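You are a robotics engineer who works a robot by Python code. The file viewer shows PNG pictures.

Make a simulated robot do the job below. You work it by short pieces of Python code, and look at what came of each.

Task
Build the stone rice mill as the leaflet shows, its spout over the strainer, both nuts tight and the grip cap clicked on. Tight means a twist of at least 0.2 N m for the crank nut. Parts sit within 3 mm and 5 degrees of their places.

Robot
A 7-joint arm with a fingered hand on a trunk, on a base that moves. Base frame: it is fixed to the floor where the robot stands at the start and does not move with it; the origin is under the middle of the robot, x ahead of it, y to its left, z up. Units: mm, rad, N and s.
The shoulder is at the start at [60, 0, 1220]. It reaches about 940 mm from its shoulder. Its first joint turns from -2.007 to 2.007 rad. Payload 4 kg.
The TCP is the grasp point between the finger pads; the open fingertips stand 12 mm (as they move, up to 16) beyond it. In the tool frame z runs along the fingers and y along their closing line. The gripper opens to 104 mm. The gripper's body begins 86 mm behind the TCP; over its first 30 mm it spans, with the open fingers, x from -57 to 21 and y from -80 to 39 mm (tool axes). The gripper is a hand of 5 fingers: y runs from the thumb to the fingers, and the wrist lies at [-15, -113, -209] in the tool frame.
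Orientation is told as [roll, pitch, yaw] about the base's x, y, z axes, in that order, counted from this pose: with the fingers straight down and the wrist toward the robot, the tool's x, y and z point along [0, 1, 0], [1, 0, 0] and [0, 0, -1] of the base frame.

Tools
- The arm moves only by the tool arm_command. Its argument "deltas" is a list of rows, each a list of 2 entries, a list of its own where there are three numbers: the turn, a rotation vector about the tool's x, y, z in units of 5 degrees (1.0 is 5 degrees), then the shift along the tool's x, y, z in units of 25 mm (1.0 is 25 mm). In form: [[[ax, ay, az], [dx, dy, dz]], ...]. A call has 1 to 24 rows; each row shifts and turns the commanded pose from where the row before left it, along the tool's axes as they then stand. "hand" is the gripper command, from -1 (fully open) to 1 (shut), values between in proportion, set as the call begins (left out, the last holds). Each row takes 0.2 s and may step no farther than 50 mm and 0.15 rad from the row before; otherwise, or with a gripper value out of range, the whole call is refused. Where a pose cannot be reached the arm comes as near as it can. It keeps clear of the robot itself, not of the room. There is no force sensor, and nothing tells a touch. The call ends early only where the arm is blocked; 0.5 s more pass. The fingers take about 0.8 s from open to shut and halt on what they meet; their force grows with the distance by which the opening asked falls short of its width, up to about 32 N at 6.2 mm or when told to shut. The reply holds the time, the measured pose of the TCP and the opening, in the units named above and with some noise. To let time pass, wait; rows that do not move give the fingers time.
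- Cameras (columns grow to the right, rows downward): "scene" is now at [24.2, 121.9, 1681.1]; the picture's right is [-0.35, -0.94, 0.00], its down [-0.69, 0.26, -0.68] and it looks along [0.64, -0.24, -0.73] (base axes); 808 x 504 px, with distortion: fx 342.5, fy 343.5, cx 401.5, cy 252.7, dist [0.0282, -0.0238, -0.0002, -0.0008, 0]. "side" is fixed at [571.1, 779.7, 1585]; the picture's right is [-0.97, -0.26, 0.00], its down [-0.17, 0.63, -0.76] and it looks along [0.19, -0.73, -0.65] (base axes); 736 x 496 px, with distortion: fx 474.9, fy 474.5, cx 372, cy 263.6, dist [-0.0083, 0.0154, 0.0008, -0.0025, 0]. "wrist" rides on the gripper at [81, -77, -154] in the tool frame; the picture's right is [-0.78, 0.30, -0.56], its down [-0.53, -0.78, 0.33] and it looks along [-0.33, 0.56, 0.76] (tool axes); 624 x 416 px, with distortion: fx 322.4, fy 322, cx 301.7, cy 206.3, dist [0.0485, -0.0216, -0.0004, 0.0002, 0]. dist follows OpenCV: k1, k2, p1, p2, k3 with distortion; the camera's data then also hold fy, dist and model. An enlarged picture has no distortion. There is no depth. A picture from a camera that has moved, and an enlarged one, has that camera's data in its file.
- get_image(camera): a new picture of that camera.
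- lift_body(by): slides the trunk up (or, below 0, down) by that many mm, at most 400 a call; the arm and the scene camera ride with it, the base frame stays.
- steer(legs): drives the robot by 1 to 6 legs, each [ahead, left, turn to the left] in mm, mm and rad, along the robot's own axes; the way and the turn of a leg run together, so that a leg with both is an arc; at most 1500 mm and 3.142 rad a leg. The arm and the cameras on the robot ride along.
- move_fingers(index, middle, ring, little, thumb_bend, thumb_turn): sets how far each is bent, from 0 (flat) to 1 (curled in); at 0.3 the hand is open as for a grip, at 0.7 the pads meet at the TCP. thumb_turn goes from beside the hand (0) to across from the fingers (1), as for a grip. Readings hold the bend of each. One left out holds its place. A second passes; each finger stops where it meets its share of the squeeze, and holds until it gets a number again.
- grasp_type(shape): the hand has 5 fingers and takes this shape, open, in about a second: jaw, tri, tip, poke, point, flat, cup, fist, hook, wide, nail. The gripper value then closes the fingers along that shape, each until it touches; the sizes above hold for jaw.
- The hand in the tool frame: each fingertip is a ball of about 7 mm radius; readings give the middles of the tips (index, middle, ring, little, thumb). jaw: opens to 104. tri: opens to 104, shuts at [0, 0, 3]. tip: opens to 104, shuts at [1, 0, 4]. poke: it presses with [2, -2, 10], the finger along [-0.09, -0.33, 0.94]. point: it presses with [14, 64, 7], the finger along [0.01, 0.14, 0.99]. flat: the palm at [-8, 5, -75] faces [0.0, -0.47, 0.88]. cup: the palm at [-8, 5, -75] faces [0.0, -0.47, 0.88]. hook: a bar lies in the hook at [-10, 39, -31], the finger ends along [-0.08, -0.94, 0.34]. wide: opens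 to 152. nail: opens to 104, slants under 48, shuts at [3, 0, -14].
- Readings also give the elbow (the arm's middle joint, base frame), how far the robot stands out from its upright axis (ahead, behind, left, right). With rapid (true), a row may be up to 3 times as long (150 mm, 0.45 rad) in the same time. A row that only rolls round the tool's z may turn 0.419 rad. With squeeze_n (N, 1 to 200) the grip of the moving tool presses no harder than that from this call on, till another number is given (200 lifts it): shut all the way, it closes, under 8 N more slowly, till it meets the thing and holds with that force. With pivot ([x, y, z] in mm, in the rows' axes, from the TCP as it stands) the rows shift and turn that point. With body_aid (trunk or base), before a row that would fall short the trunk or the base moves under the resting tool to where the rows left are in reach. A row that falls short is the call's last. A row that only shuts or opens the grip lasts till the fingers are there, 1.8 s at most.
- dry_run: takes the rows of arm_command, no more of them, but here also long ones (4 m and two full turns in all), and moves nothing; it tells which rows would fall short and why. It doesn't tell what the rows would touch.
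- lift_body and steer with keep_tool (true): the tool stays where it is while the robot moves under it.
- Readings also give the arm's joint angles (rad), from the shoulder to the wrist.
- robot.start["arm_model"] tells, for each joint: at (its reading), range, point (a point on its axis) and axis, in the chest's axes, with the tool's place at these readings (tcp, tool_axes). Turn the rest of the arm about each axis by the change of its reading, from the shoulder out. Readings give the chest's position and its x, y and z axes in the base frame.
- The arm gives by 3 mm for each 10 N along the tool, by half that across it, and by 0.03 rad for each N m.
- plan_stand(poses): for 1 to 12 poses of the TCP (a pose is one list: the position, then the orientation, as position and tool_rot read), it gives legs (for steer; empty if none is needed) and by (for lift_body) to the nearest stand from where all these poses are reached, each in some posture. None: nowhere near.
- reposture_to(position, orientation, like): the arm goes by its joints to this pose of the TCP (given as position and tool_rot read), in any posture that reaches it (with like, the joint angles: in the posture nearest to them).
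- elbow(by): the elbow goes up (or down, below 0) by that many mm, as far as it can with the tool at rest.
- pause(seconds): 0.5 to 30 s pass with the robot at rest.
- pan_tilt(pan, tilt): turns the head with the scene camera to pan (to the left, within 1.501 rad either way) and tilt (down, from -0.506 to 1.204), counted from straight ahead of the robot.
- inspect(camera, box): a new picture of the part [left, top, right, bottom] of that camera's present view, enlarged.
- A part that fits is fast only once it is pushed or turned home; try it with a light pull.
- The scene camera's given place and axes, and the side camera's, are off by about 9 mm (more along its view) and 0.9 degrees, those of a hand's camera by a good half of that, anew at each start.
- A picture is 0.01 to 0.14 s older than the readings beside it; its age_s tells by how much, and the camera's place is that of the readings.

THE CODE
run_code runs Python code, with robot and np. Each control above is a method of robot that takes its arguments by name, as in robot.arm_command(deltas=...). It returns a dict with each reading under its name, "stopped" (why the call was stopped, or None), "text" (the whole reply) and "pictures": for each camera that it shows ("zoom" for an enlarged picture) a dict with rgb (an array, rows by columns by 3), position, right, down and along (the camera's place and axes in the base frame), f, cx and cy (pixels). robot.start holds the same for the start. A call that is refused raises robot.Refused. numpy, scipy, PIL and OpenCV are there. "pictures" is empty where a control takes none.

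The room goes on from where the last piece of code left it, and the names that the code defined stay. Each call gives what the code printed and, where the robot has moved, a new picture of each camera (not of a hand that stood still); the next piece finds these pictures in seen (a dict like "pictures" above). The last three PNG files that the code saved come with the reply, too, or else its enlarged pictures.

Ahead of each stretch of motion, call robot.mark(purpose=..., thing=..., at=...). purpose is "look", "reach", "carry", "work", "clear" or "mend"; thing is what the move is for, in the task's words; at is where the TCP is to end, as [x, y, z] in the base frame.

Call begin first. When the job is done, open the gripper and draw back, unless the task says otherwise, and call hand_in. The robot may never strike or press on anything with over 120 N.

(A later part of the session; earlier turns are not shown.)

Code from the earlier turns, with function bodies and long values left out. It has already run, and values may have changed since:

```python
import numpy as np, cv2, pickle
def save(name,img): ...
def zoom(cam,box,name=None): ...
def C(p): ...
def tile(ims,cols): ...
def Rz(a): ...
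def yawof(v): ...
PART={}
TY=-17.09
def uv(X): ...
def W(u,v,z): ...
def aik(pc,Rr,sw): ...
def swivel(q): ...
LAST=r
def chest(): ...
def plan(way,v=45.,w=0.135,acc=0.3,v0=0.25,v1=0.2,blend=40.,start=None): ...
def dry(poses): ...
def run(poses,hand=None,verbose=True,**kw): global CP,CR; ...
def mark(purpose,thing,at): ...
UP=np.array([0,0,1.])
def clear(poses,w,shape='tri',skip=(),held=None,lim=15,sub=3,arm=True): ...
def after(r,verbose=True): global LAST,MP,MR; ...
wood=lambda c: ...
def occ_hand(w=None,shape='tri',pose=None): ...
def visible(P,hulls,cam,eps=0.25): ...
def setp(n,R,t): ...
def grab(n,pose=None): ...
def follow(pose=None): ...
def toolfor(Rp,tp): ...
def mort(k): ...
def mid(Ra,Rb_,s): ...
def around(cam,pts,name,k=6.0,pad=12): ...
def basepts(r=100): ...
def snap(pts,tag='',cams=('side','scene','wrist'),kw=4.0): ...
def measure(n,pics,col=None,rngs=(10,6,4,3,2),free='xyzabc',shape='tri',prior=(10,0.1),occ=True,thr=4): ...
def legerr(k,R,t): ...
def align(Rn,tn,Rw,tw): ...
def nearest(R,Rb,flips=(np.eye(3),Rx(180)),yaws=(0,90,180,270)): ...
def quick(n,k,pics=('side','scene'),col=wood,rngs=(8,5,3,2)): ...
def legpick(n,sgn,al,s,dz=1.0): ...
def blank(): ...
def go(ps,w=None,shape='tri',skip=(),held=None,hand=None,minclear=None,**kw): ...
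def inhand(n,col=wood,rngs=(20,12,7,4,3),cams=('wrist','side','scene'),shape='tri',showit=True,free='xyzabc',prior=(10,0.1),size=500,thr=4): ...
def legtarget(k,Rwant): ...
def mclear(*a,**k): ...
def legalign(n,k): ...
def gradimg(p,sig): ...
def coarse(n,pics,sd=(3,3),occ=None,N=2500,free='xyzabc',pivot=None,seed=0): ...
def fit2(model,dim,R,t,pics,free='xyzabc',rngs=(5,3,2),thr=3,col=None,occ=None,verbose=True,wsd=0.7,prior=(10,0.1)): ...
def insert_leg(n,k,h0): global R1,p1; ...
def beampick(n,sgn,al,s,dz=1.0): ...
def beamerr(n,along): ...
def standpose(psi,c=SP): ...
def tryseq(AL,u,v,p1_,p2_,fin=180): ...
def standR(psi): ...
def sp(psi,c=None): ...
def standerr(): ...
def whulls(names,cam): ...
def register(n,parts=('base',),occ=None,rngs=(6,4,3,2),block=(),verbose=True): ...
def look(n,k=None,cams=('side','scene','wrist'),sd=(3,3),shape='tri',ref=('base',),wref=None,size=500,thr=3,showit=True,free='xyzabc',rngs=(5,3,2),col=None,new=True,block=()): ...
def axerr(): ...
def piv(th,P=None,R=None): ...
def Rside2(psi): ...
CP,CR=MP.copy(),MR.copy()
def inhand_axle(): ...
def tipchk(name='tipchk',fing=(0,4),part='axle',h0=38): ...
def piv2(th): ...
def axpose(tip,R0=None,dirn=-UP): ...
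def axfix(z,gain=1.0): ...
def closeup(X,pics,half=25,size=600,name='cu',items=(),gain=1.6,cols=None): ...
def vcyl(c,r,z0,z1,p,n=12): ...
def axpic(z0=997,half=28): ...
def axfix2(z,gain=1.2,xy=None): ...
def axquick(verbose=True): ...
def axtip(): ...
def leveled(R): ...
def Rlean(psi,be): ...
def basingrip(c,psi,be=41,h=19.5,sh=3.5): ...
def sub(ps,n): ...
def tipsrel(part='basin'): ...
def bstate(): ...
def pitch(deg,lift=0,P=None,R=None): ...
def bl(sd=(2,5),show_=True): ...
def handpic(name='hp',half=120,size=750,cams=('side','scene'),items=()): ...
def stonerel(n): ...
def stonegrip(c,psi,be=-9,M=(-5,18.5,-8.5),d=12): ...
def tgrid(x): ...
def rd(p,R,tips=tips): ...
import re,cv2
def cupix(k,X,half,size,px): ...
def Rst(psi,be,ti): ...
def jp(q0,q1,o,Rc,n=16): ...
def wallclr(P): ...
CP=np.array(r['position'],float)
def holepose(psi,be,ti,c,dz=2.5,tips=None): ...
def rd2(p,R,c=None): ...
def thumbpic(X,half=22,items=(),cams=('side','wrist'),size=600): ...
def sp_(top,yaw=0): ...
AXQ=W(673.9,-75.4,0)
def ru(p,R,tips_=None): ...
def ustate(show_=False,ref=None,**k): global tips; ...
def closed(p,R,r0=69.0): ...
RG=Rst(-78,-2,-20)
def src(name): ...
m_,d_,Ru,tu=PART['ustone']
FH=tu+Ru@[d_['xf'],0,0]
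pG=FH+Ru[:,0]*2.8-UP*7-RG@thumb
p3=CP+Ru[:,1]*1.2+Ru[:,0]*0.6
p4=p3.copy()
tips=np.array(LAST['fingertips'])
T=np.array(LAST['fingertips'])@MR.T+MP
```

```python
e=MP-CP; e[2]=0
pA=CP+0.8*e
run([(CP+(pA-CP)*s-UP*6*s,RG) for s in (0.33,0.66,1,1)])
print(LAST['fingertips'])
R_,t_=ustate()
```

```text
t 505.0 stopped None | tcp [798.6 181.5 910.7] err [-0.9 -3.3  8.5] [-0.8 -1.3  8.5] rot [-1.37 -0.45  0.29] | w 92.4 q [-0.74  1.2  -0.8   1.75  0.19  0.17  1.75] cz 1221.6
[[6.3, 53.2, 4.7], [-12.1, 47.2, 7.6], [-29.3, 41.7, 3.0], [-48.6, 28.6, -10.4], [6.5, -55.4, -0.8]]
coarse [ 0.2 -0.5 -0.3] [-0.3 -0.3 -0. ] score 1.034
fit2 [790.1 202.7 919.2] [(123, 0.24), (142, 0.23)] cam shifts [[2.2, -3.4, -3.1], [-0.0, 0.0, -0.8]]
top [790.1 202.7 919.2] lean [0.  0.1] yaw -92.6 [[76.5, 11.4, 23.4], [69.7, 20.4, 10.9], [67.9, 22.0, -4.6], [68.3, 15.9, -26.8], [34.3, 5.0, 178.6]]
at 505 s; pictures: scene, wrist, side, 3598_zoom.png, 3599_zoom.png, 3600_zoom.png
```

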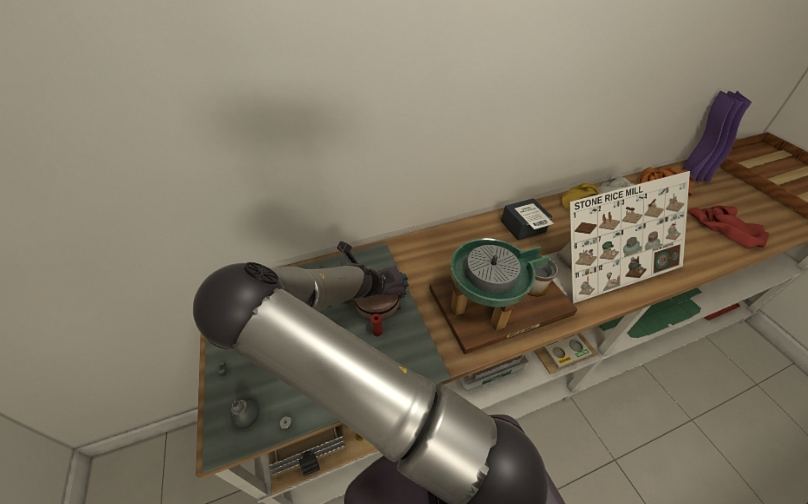

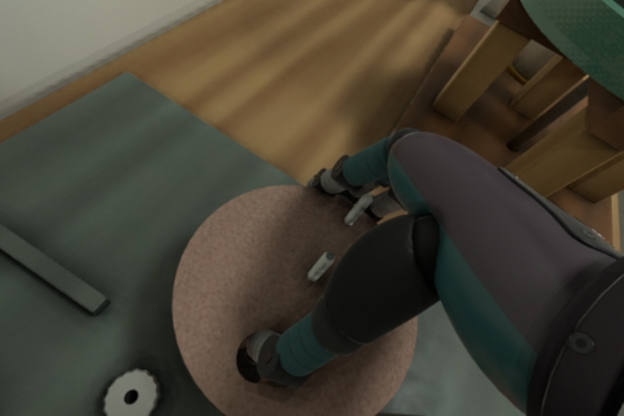

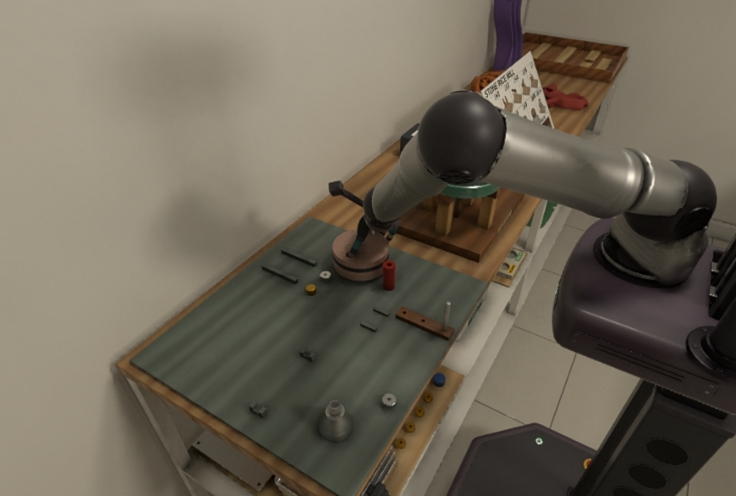

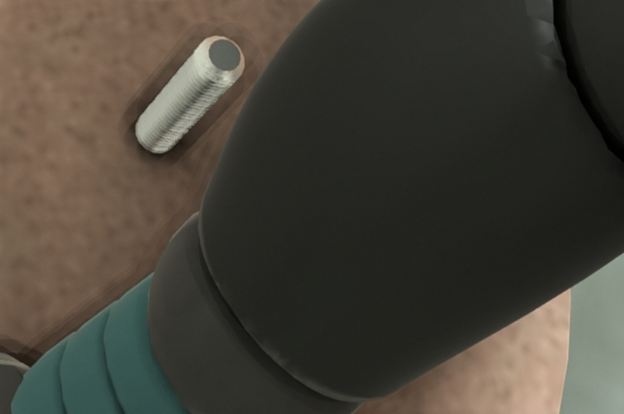

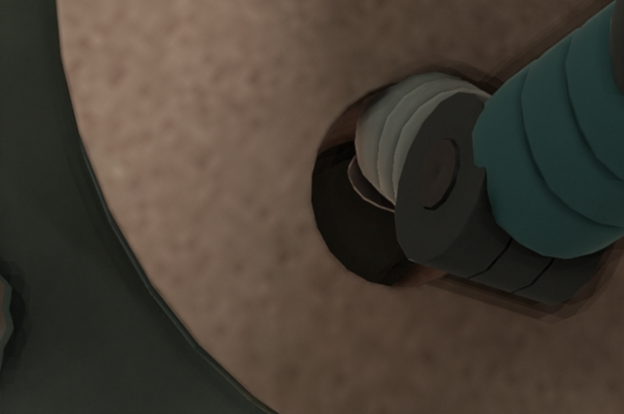

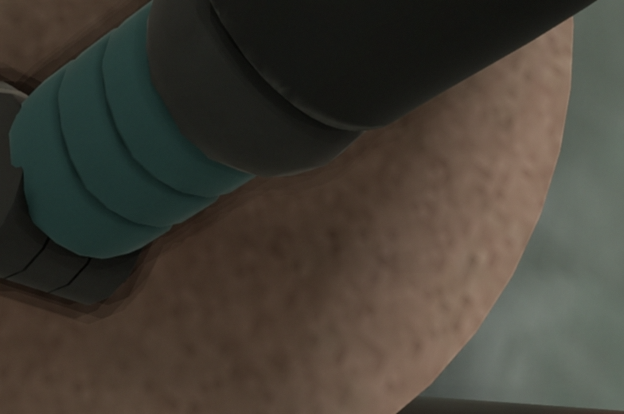

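```python
mark('carry','upper stone',W(680,-90,1130))
p0=CP.copy()
run([(p0+UP*z,RG) for z in (4,8,12,15,18,20)])
print(LAST['fingertips'])
R_,t_=ustate(); blank()
```

```text
t 506.9 stopped None | tcp [799.1 183.7 916.7] err [-0.4 -1.2 -5.4] [-0.6  0.4 -5.5] rot [-0.71 -0.12  0.09] | w 90.5 q [-0.74  1.17 -0.8   1.76  0.18  0.18  1.74] cz 1220.1
[[5.4, 48.7, 4.8], [-13.1, 46.3, 7.2], [-29.8, 41.9, 3.3], [-49.6, 28.4, -9.9], [6.1, -56.1, -0.6]]
coarse [0.3 2.8 4.1] [ 1.2  1.8 -0.5] score 1.02
fit2 [790.4 205.5 923.3] [(134, 0.24), (132, 0.24)] cam shifts [[1.9, -2.9, -2.7], [-0.1, -0.0, -0.5]]
top [790.4 205.5 923.3] lean [ 1.9 -1.4] yaw -92.9 [[72.9, 7.9, 23.6], [70.0, 16.9, 10.6], [69.1, 19.5, -3.9], [69.0, 14.6, -26.3], [34.1, 3.5, 178.7]]
at 507 s; pictures: scene, wrist, side, z.png
```

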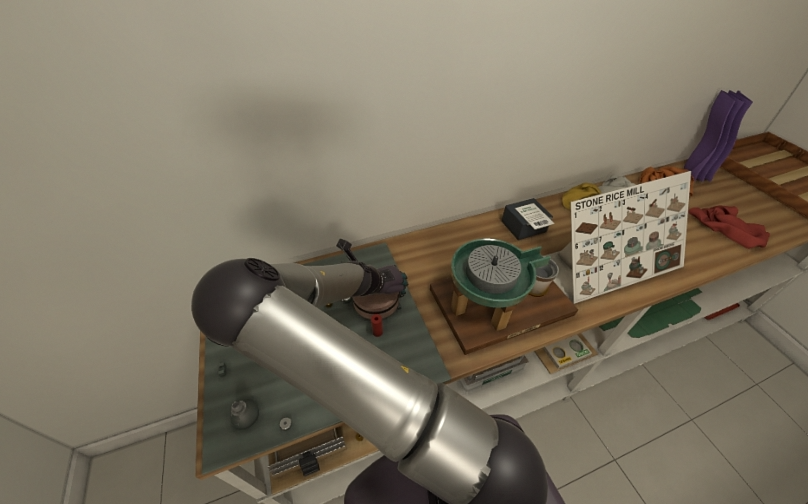

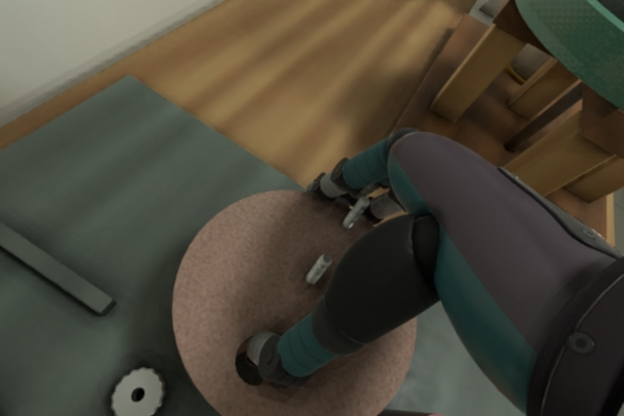

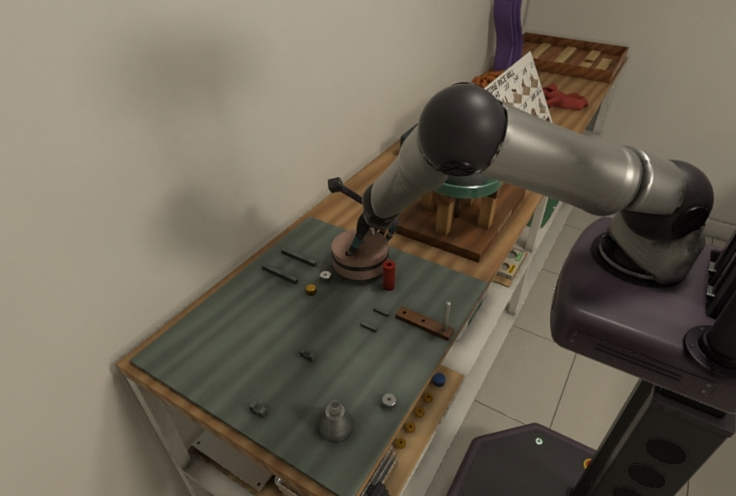

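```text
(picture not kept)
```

```python
p0=CP.copy()
run([(p0+UP*z,RG) for z in (2,4.5,7,9,10)])
print(LAST['fingertips'])
R_,t_=ustate(); stonerel('ustone')
r=after(robot.pause(seconds=1.5)); print(LAST['fingertips'])
R_,t_=ustate(); stonerel('ustone'); blank()
```

```text
t 508.5 stopped None | tcp [798.1 184.  933.9] err [-1.4 -0.8  1.8] [ 0.1 -0.9 -0.5] rot [-0.19  0.26 -0.06] | w 90.3 q [-0.74  1.11 -0.8   1.77  0.17  0.21  1.72] cz 1220.1
[[5.4, 48.7, 4.8], [-13.1, 46.3, 7.2], [-29.8, 41.9, 3.3], [-49.6, 28.4, -9.9], [6.1, -56.1, -0.6]]
coarse [-1.3  0.8  2.7] [ 0.2 -0.3  0.1] score 0.57
fit2 [788.9 206.2 926.1] [(108, 0.32), (73, 0.33)] cam shifts [[1.6, -2.3, -2.2], [-0.1, -0.1, -0.2]]
top [788.9 206.2 926.1] lean [ 1.8 -1.8] yaw -93.0 [[72.9, -6.4, 23.6], [69.9, 2.5, 10.5], [69.0, 4.9, -4.0], [69.0, -0.2, -26.5], [34.2, -11.3, 178.4]]
   centre in tool [ -7.1 -23.4   6.5] tips r,depth: [[72.9, -6.4], [69.9, 2.5], [69.0, 4.9], [69.0, -0.2], [34.2, -11.3]] lean [ 1.8 -1.8]
t 510.0 stopped None | tcp [798.1 184.  933.8] err [-1.4 -0.9  1.7] [ 0.1 -0.9 -0.6] rot [-0.2   0.25 -0.07] | w 90.3 q [-0.74  1.11 -0.8   1.77  0.17  0.21  1.72] cz 1220.1
[[5.4, 48.7, 4.8], [-13.1, 46.3, 7.2], [-29.8, 41.9, 3.3], [-49.6, 28.4, -9.9], [6.1, -56.1, -0.6]]
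coarse [ 1.1 -2.3 11.4] [-0.3 -0.7 -0.8] score 0.742
fit2 [789.2 205.5 939.7] [(140, 0.3), (124, 0.3)] cam shifts [[1.7, -2.5, -2.3], [-0.2, -0.3, -1.4]]
top [789.2 205.5 939.7] lean [ 2.2 -2. ] yaw -93.1 [[72.7, 6.8, 23.9], [69.7, 15.9, 10.8], [68.8, 18.4, -3.7], [68.7, 13.5, -26.3], [34.4, 2.5, 178.4]]
   centre in tool [ -2.3 -23.1  -6.3] tips r,depth: [[72.7, 6.8], [69.7, 15.9], [68.8, 18.4], [68.7, 13.5], [34.4, 2.5]] lean [ 2.2 -2. ]
at 510 s; pictures: scene, wrist, side, z.png
```

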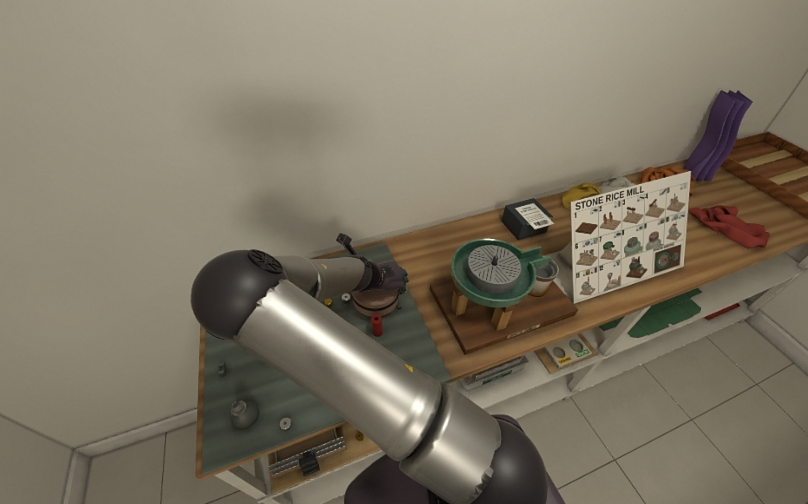

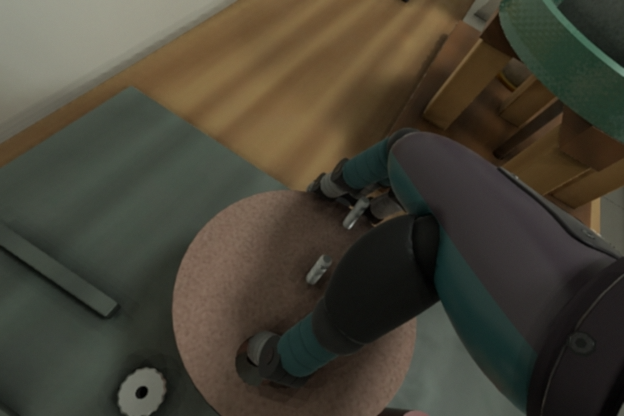

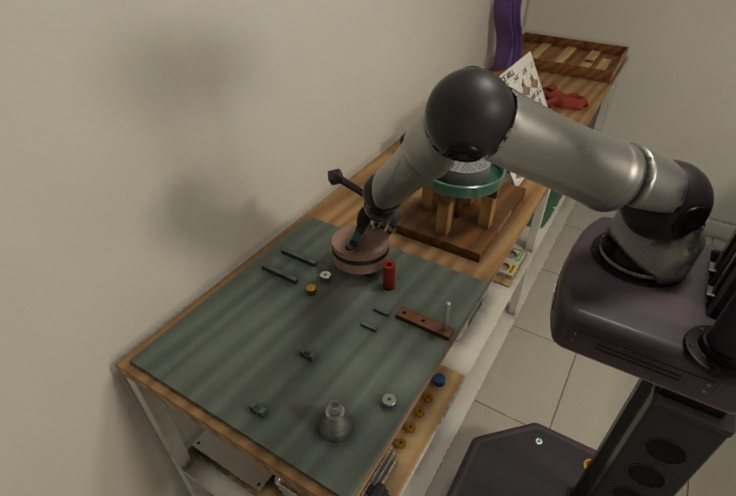

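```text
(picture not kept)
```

```python
R_,t_=ustate(); stonerel('ustone'); grab('ustone')
def wz(): return zoom('wrist',[160,250,320,400])['rgb'].copy()
A0=wz(); tA=LAST['time']
p0=CP.copy()
run([(p0+UP*z,RG) for z in (1.5,4,7,10,13,16,18.5,20)]); follow()
A1=wz()
R_,t_=ustate(); stonerel('ustone'); print(LAST['fingertips'])
g0,g1=[cv2.cvtColor(a,cv2.COLOR_RGB2GRAY) for a in (A0,A1)]
save('cmp',tile([A0,A1,np.dstack([g0,g1,g1])*1],3))
```

```text
coarse [0.1 0.4 0.2] [-0.2 -0.1  0.1] score 0.969
fit2 [789.2 205.5 939.7] [(137, 0.26), (130, 0.25)] cam shifts [[1.9, -2.8, -2.5], [-0.2, -0.2, -1.4]]
top [789.2 205.5 939.7] lean [ 2.2 -2. ] yaw -93.2 [[72.7, 6.8, 23.9], [69.8, 15.8, 10.8], [68.8, 18.4, -3.7], [68.7, 13.5, -26.2], [34.4, 2.6, 178.4]]
   centre in tool [ -2.3 -23.1  -6.3] tips r,depth: [[72.7, 6.8], [69.8, 15.8], [68.8, 18.4], [68.7, 13.5], [34.4, 2.6]] lean [ 2.2 -2. ]
t 512.2 stopped None | tcp [799.3 183.8 950.9] err [-0.2 -1.1 -1.2] [ 0.4 -1.1  0.1] rot [-0.13  0.21 -0.01] | w 90.3 q [-0.74  1.07 -0.82  1.78  0.16  0.23  1.7 ] cz 1220.1
coarse [0.1 0.2 1.2] [-0.1 -0.1  0. ] score 0.968
fit2 [790.1 205.1 958. ] [(144, 0.21), (129, 0.26)] cam shifts [[2.0, -2.8, -2.6], [-0.5, -0.5, -0.1]]
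top [790.1 205.1 958. ] lean [ 2.1 -2. ] yaw -93.1 [[72.7, 8.1, 24.2], [69.6, 17.1, 11.1], [68.6, 19.6, -3.4], [68.4, 14.7, -26.1], [34.6, 3.8, 178.0]]
   centre in tool [ -2.1 -23.   -7.6] tips r,depth: [[72.7, 8.1], [69.6, 17.1], [68.6, 19.6], [68.4, 14.7], [34.6, 3.8]] lean [ 2.1 -2. ]
[[5.4, 48.7, 4.8], [-13.1, 46.3, 7.2], [-29.8, 41.9, 3.3], [-49.6, 28.4, -9.9], [6.1, -56.1, -0.6]]
at 512 s; pictures: scene, wrist, side, cmp.png
```

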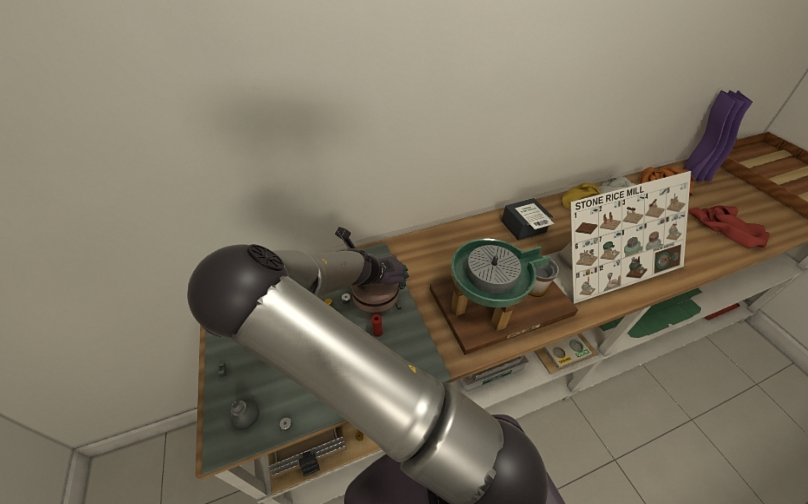

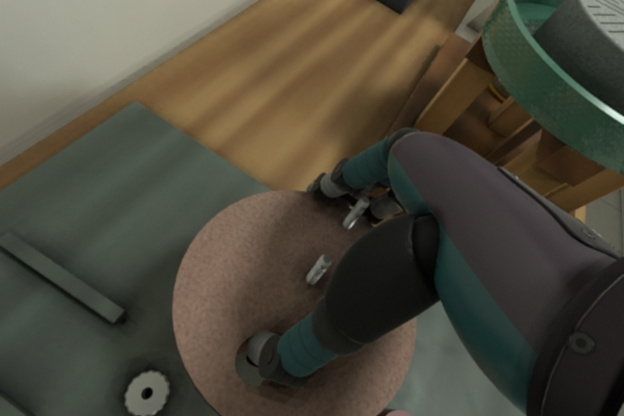

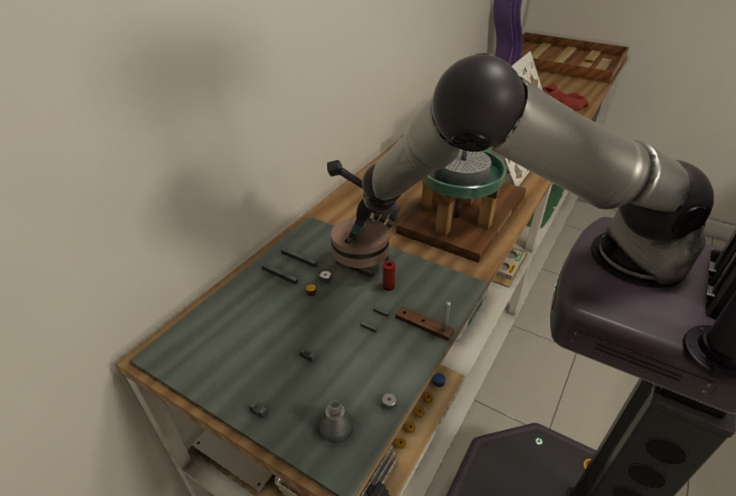

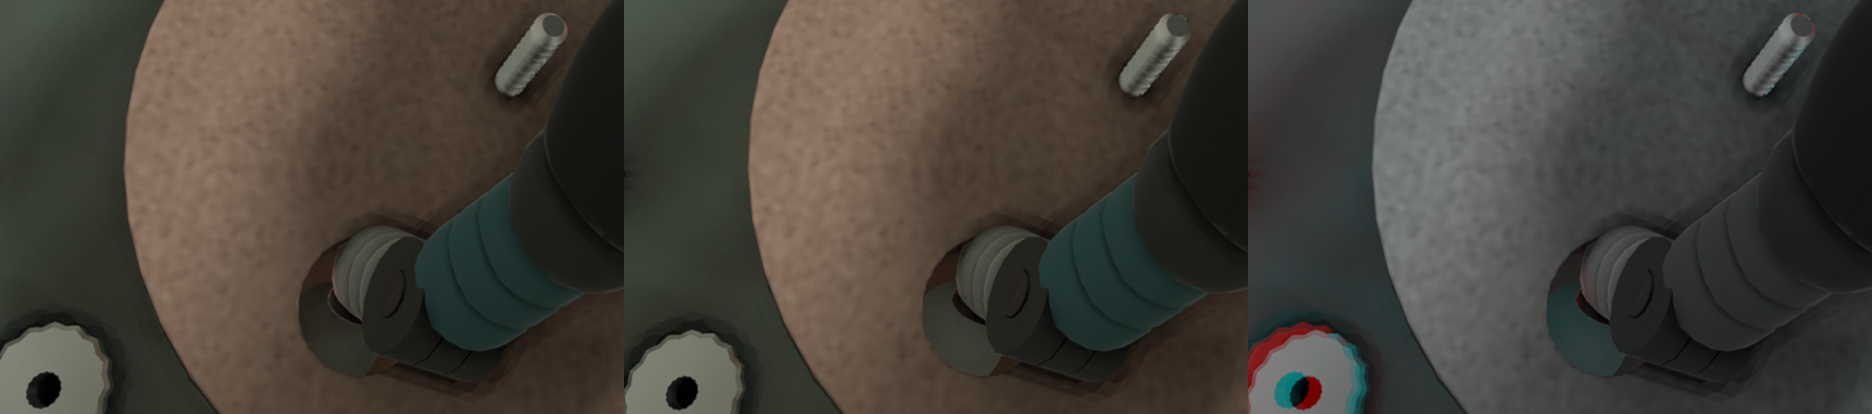

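```python
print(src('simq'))
grab('ustone'); Rn,tn=PART['ustone'][2:]
Rw=Rz(TY-90); tH=AXQ+UP*(1070+49.3+14)
pH,RH=align(Rn,tn,Rw,tH)
pm=CP+(pH-CP)*np.array([.3,.3,0]); pm[2]=pH[2]+8
ps=plan([(pm,mid(CR,RH,.4),110),(pH,RH)],v=30,acc=.1,v0=.15,v1=.15)
print(len(ps),dry(ps))
clear(ps,100,'wide',held=('ustone',(MP,MR)),lim=40)
o,Rc=chest(); q=np.array(LAST['joint angles']); sw=swivel(q); print('sw',sw)
for p,R in sub(ps,8):
    s=aik(Rc.T@(p-o),Rc.T@R,sw); print(uv(p).round(0),[x.round(2).tolist() for x in s if x[5]>0][:1])
```

```text
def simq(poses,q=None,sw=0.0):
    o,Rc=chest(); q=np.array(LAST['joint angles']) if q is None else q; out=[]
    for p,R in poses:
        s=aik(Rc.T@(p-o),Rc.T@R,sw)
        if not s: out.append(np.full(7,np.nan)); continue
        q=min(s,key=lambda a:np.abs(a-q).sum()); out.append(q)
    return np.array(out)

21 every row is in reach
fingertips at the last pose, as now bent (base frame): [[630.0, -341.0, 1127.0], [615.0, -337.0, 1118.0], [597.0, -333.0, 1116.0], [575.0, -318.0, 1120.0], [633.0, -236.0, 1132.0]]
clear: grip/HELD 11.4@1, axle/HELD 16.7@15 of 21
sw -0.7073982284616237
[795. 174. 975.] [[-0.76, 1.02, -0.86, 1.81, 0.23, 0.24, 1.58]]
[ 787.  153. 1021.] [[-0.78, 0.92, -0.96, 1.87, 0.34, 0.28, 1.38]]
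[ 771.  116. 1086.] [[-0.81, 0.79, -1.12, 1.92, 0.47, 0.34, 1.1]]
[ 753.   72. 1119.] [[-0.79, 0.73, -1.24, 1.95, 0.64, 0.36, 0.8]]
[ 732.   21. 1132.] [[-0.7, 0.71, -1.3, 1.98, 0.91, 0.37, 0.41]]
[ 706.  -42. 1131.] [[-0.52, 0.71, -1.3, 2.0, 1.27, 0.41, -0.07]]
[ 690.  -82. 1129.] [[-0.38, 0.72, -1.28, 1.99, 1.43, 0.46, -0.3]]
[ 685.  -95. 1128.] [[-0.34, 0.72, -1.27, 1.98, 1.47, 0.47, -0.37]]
at 512 s; pictures: scene, wrist, side
```

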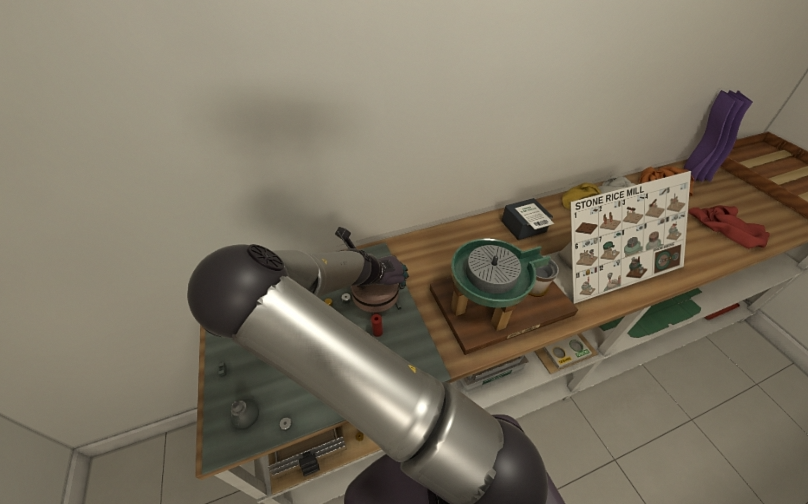

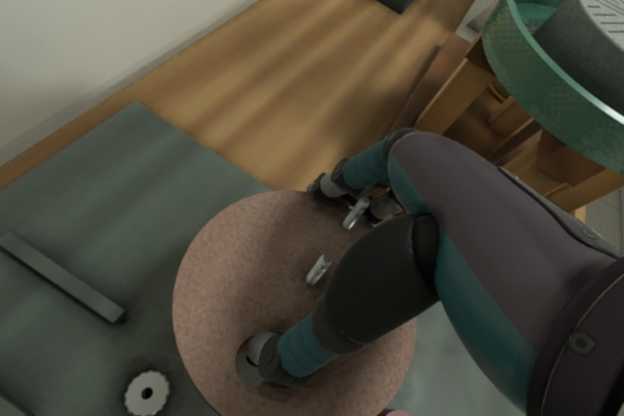

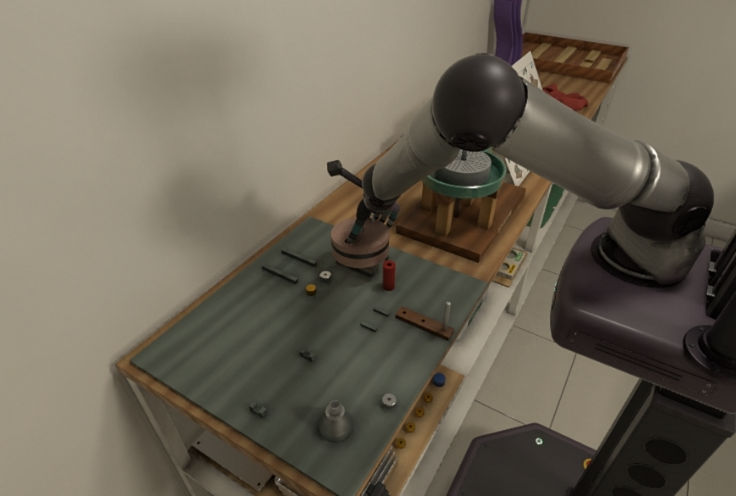

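```python
pm=CP+(pH-CP)*np.array([.18,.25,0]); pm[2]=pH[2]+8
ps=plan([(pm,mid(CR,RH,.3),110),(pH,RH)],v=28,acc=.085,v0=.15,v1=.15)
print(len(ps)); clear(ps,100,'wide',held=('ustone',(MP,MR)),lim=40)
assert len(ps)<=24
mark('carry','upper stone',pH)
go(ps); follow(); print(LAST['fingertips'])
A2=wz(); g0,g1=[cv2.cvtColor(a,cv2.COLOR_RGB2GRAY) for a in (A0,A2)]
save('cmp',tile([A2,np.dstack([g0,g1,g1])*1],2))
R_,t_=look('ustone',sd=(2,1.5),ref=('base','basin'),wref=None,cams=('side','scene','wrist'),shape='wide')
stonerel('ustone'); print(uv(t_),uv(t_-R_[:,2]*49.3-AXQ),yawof(R_)-TY)
```

```text
23
clear: grip/HELD 11.9@0, axle/HELD 16.5@17 of 23
t 518.0 stopped None | tcp [ 685.5  -95.2 1129.7] err [1.  0.1 1.3] [0.1 0.6 0.7] rot [-0.05  0.3  -0.27] | w 90.1 q [ 0.18  0.37 -0.52  1.98 -0.01  0.12  0.85] cz 1222.2
[[4.6, 49.8, 5.9], [-13.1, 46.3, 7.2], [-29.8, 41.9, 3.3], [-49.6, 28.4, -9.9], [6.1, -56.1, -0.6]]
coarse [ 0.1  0.5 -0.7] [-0.2 -0.4  0.4] score 0.953
fit2 [ 674.6  -74.4 1134.8] [(136, 0.31), (3, 0.84), (131, 0.31)] cam shifts [[1.2, -3.1, -1.5], [-1.8, 1.6, 2.2], [-0.9, -0.7, -0.7]]
   centre in tool [ -3.  -22.9  -6.8] tips r,depth: [[73.6, 8.8], [69.4, 16.3], [68.3, 18.7], [68.0, 13.6], [34.9, 2.7]] lean [-0.4  0. ]
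[ 674.6   -74.37 1134.79] [   1.02    1.   1085.49] [-90.26  -0.26 175.09]
at 518 s; pictures: scene, wrist, side, cmp.png, c630151.png
```

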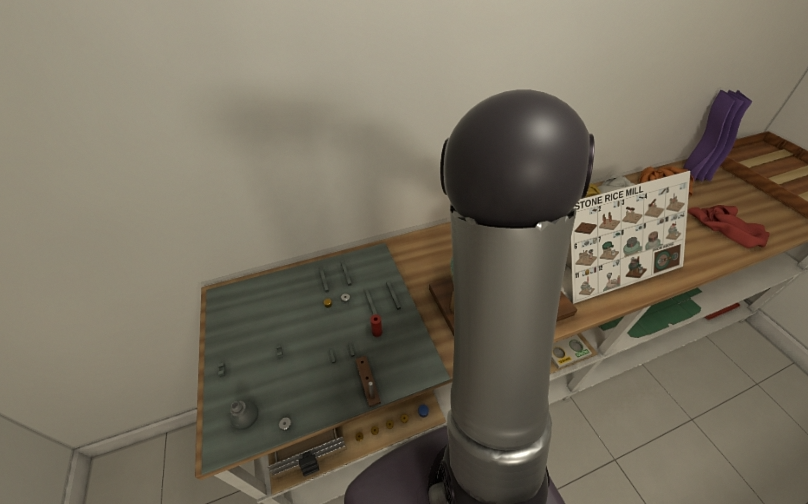

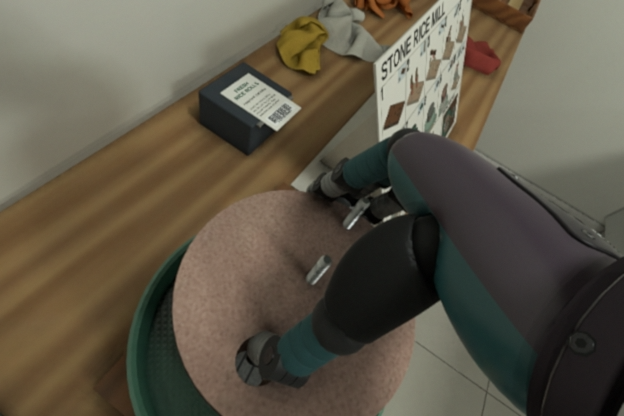

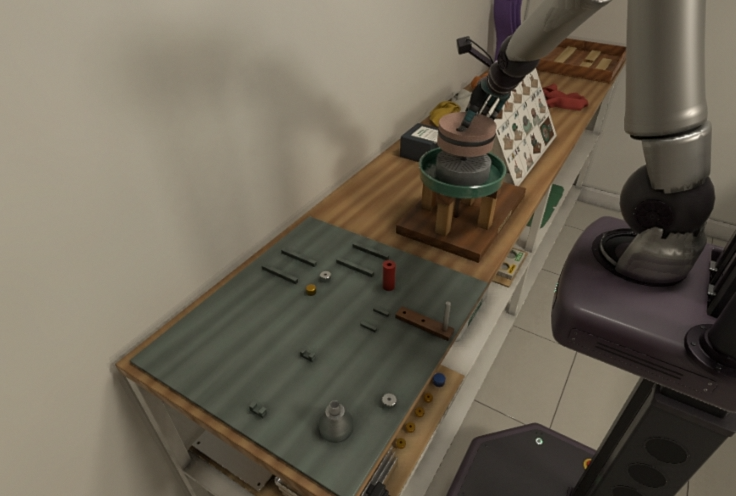

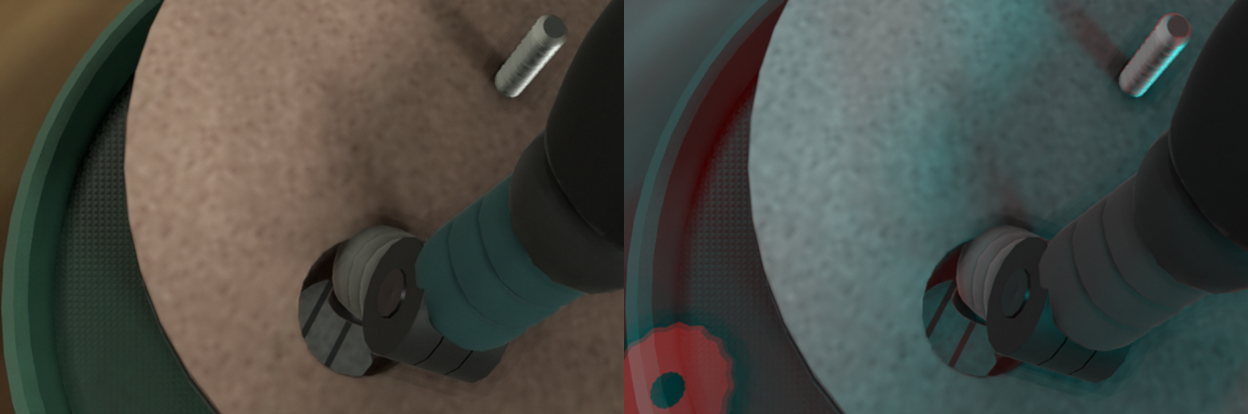

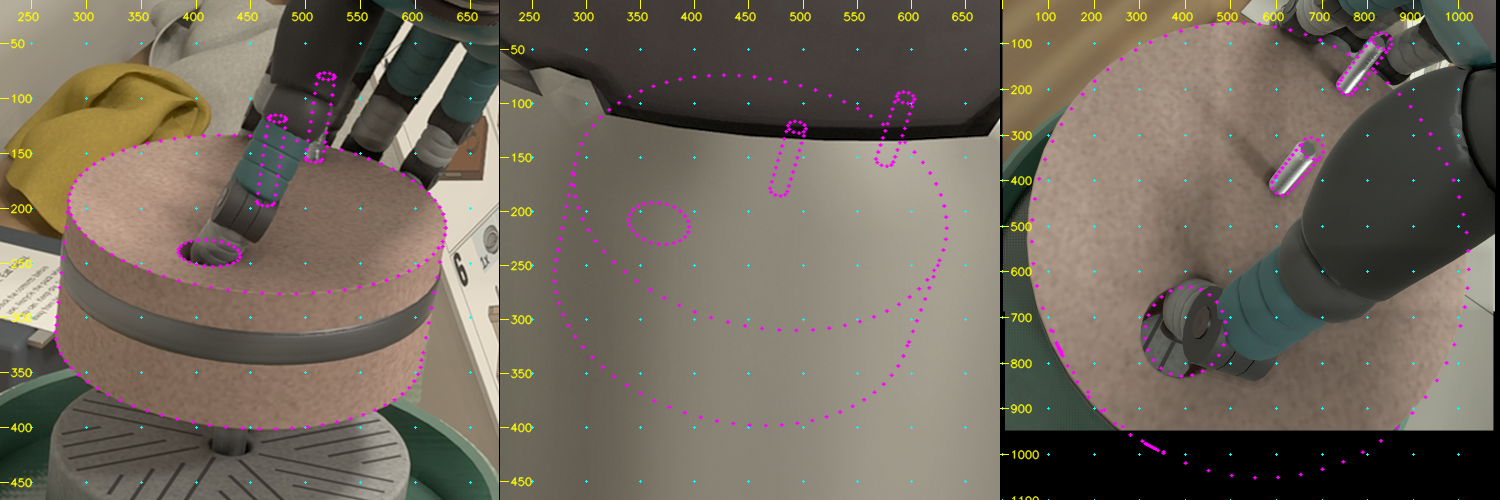

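```python
for k in range(2):
    R_,t_=look('ustone',sd=None,ref=('base','basin'),wref=('basin','base'),cams=('side','wrist'),shape='wide',showit=k==1)
    print(uv(t_),uv(t_-R_[:,2]*49.3-AXQ),np.degrees(uv(R_[:,2])[:2]),yawof(R_)[0]-TY)
save('w1',closeup(AXQ+UP*1040,['w1','s1'],130,800,None,['basin','lstone','ustone']))
print(PART['axle'][1],PART['lstone'][1])
```

```text
reg w1 shift [0.8 0.4 0.4] [-0.03  0.05 -0.03] n 60 med 0.2
fit2 [ 674.4  -74.2 1135. ] [(137, 0.33), (128, 0.38)] cam shifts [[1.1, -3.0, -1.4], [-0.0, -0.1, -0.1]]
[ 674.45  -74.15 1134.98] [   0.85    1.23 1085.68] [-0.35  0.02] -90.23695907323726
reg w1 shift [0.8 0.4 0.5] [-0.03  0.05 -0.03] n 59 med 0.2
fit2 [ 674.5  -74.2 1135. ] [(137, 0.31), (128, 0.35)] cam shifts [[1.1, -3.1, -1.4], [-0.0, -0.1, -0.1]]
[ 674.46  -74.15 1134.98] [   0.85    1.24 1085.68] [-0.34  0.01] -90.24820970606342
{'L': 208.4, 'r': 5.9} {'h': np.float64(37.4002050245544), 'r': np.float64(64.43797111883384), 'rh': np.float64(6.890829907797721)}
at 518 s; pictures: c630667.png, w1.png
```

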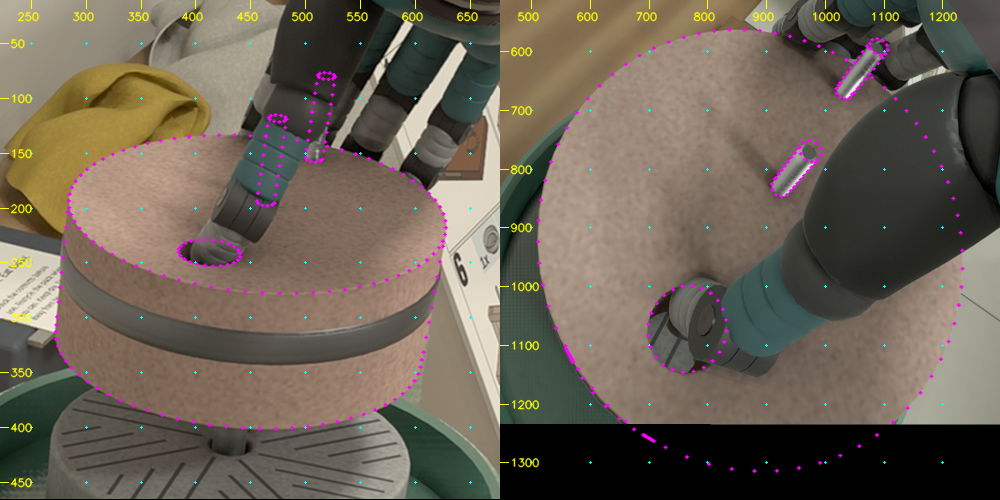

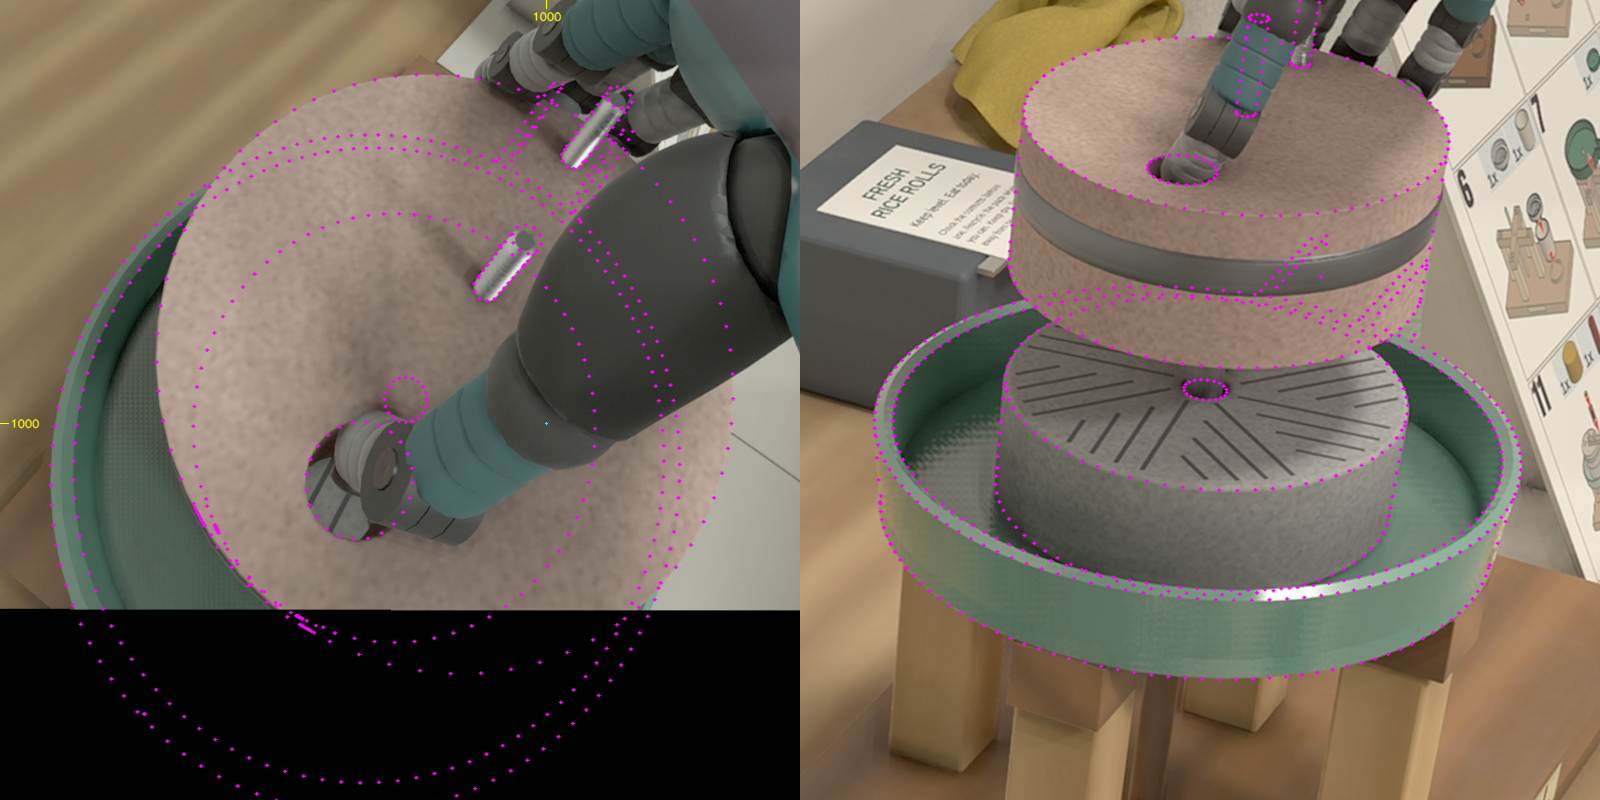

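```python
AXR=W(673.5,-75.3,0)
def lowerto(zb,n=None,gain=1.0,v=5):
    Rn,tn=PART['ustone'][2:]; b=tn-Rn[:,2]*49.3; d=(AXR-b)*gain; d[2]=zb-b[2]
    go(plan([(CP+d*[1,1,0.4],CR,3),(CP+d,CR)],v=v,acc=.3,v0=.4,v1=.3)); follow()
def ulook(showit=False):
    R_,t_=look('ustone',sd=(1.5,1),ref=('base','basin'),wref=('basin','base'),cams=('side','wrist'),shape='wide',showit=showit)
    print(uv(t_).round(1),'bottom',uv(t_-R_[:,2]*49.3-AXR).round(1),'lean',np.degrees(uv(R_[:,2])[:2]).round(1),'yaw',(yawof(R_)[0]-TY).round(1)); stonerel('ustone')
grab('ustone'); lowerto(1074); ulook(); print(LAST['fingertips']); blank()
```

```text
t 519.2 stopped None | tcp [ 684.   -96.8 1116. ] err [ 0.7 -0.4 -0.8] [ 0.1  0.7 -0.2] rot [ 0.    0.39 -0.26] | w 90.0 q [ 0.2   0.39 -0.5   1.99  0.01  0.08  0.84] cz 1222.2
reg w1 shift [-0.1  0.4 -0.4] [-0.05 -0.01 -0.02] n 70 med 0.25
coarse [0.6 1.3 0.9] [-0.1 -0.1  0.1] score 1.081
fit2 [ 673.6  -74.5 1122.3] [(136, 0.21), (131, 0.36)] cam shifts [[1.8, -4.4, -2.2], [-0.2, 0.1, 0.5]]
[ 673.6  -74.5 1122.3] bottom [   0.3    0.8 1073. ] lean [-0.3 -0. ] yaw -90.2
   centre in tool [ -1.8 -24.2  -7.6] tips r,depth: [[74.8, 10.0], [70.8, 17.6], [69.8, 19.9], [69.6, 14.8], [33.4, 3.9]] lean [-0.3 -0. ]
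[[4.6, 49.8, 5.9], [-13.1, 46.3, 7.2], [-29.8, 41.9, 3.3], [-49.6, 28.4, -9.9], [6.1, -56.1, -0.6]]
at 519 s; pictures: scene, wrist, side, z.png
```

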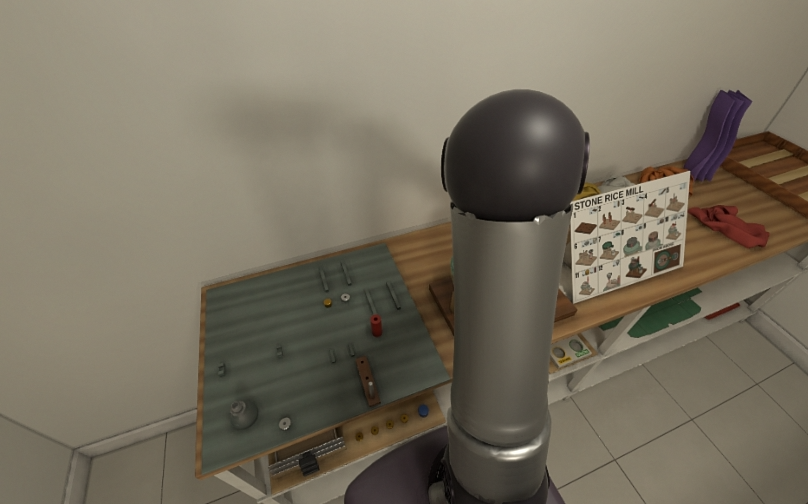

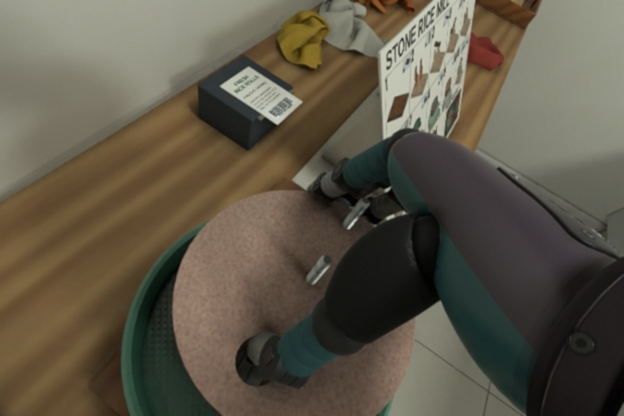

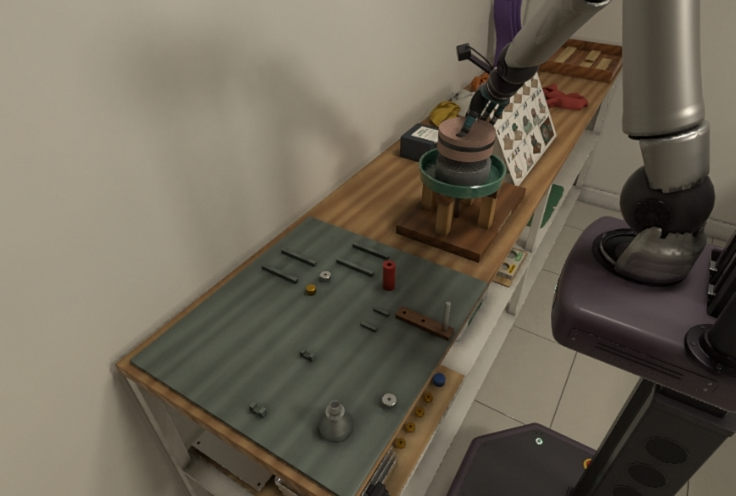

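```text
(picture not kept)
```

```python
grab('ustone'); lowerto(1060,gain=.7,v=4); ulook(); print(LAST['fingertips']); blank()
```

```text
t 520.6 stopped None | tcp [ 682.4  -97.7 1105.4] err [-0.7 -0.8  1.6] [-1.4 -0.2  0.6] rot [-0.18  0.37 -0.21] | w 90.0 q [ 0.23  0.42 -0.47  2.    0.02  0.04  0.83] cz 1222.2
reg w1 shift [-0.6  0.5  0.3] [-0.06 -0.06  0.02] n 78 med 0.24
coarse [ 0.7 -0.  -1.3] [ 0.1 -0.  -0. ] score 1.101
fit2 [ 672.6  -75.5 1110.4] [(136, 0.2), (129, 0.33)] cam shifts [[1.6, -4.3, -2.1], [-0.0, -0.0, 0.0]]
[ 672.6  -75.5 1110.4] bottom [  -0.6   -0.2 1061.1] lean [-0.3 -0. ] yaw -90.2
   centre in tool [ -1.6 -23.9  -6.2] tips r,depth: [[74.5, 8.5], [70.6, 16.1], [69.9, 18.4], [69.9, 13.3], [33.4, 2.8]] lean [-0.3 -0. ]
[[4.6, 49.8, 5.9], [-13.1, 46.3, 7.2], [-29.8, 41.9, 3.3], [-49.6, 28.4, -9.9], [6.1, -56.1, -0.6]]
at 521 s; pictures: scene, wrist, side, z.png
```

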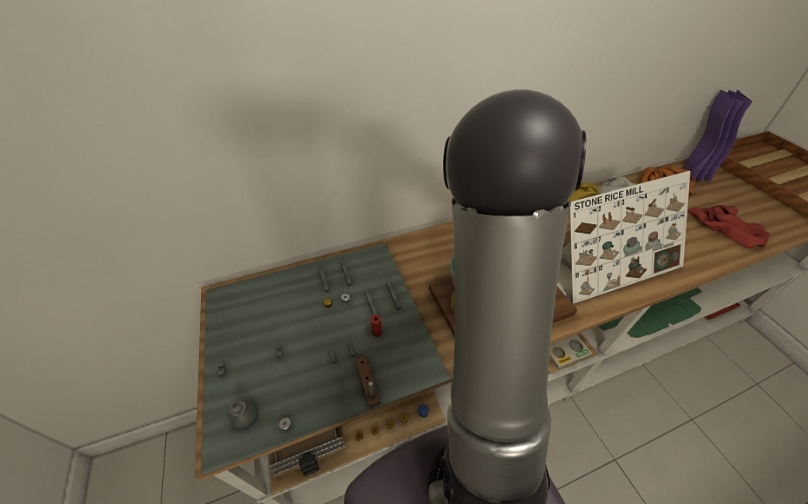

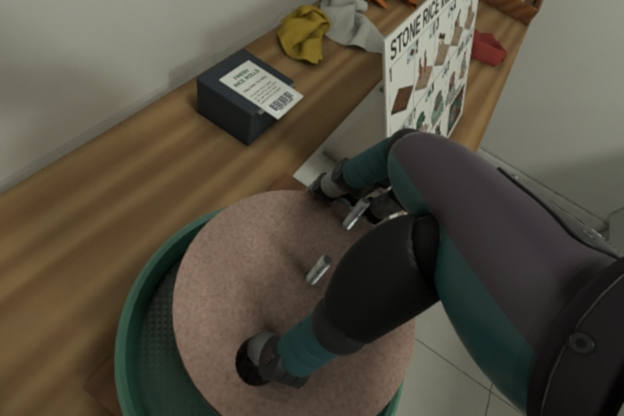

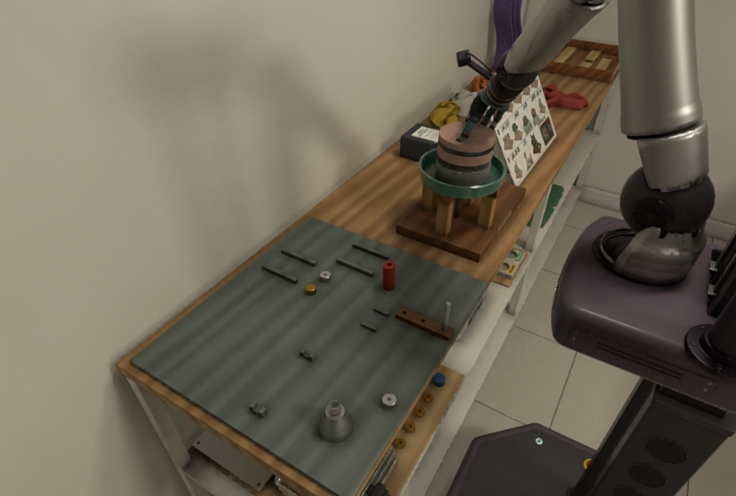

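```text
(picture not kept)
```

```python
grab('ustone'); lowerto(1039.5,gain=.5,v=5); 
m_,d_,R_,t_=PART['ustone']; t_=t_.copy(); t_[2]=1093.5; setp('ustone',R_,t_)
ulook(True); print(LAST['fingertips'])
```

```text
t 522.0 stopped None | tcp [ 683.2  -98.6 1088.3] err [-0.2 -1.7  6.1] [-0.9  0.1  7.4] rot [-0.3   0.25 -0.21] | w 89.7 q [ 0.26  0.46 -0.45  2.    0.03 -0.    0.83] cz 1221.5
reg w1 shift [ 0.1  0.  -0.5] [-0.05 -0.01 -0.01] n 95 med 0.24
coarse [-0.3 -0.2  1.4] [-0.   0.3 -0.1] score 1.101
fit2 [ 673.1  -76.6 1095. ] [(136, 0.35), (128, 0.29)] cam shifts [[1.7, -4.6, -2.3], [-0.1, -0.1, -0.1]]
[ 673.1  -76.6 1095. ] bottom [  -0.3   -1.4 1045.7] lean [-0.   0.1] yaw -90.2
   centre in tool [ -1.3 -23.7  -8. ] tips r,depth: [[74.4, 10.0], [70.5, 17.7], [69.0, 19.6], [69.0, 14.9], [33.7, 4.5]] lean [-0.   0.1]
[[4.6, 49.8, 5.9], [-12.1, 46.5, 7.6], [-29.1, 41.5, 2.9], [-49.4, 27.9, -10.2], [6.1, -56.1, -0.6]]
at 522 s; pictures: scene, wrist, side, c631747.png
```

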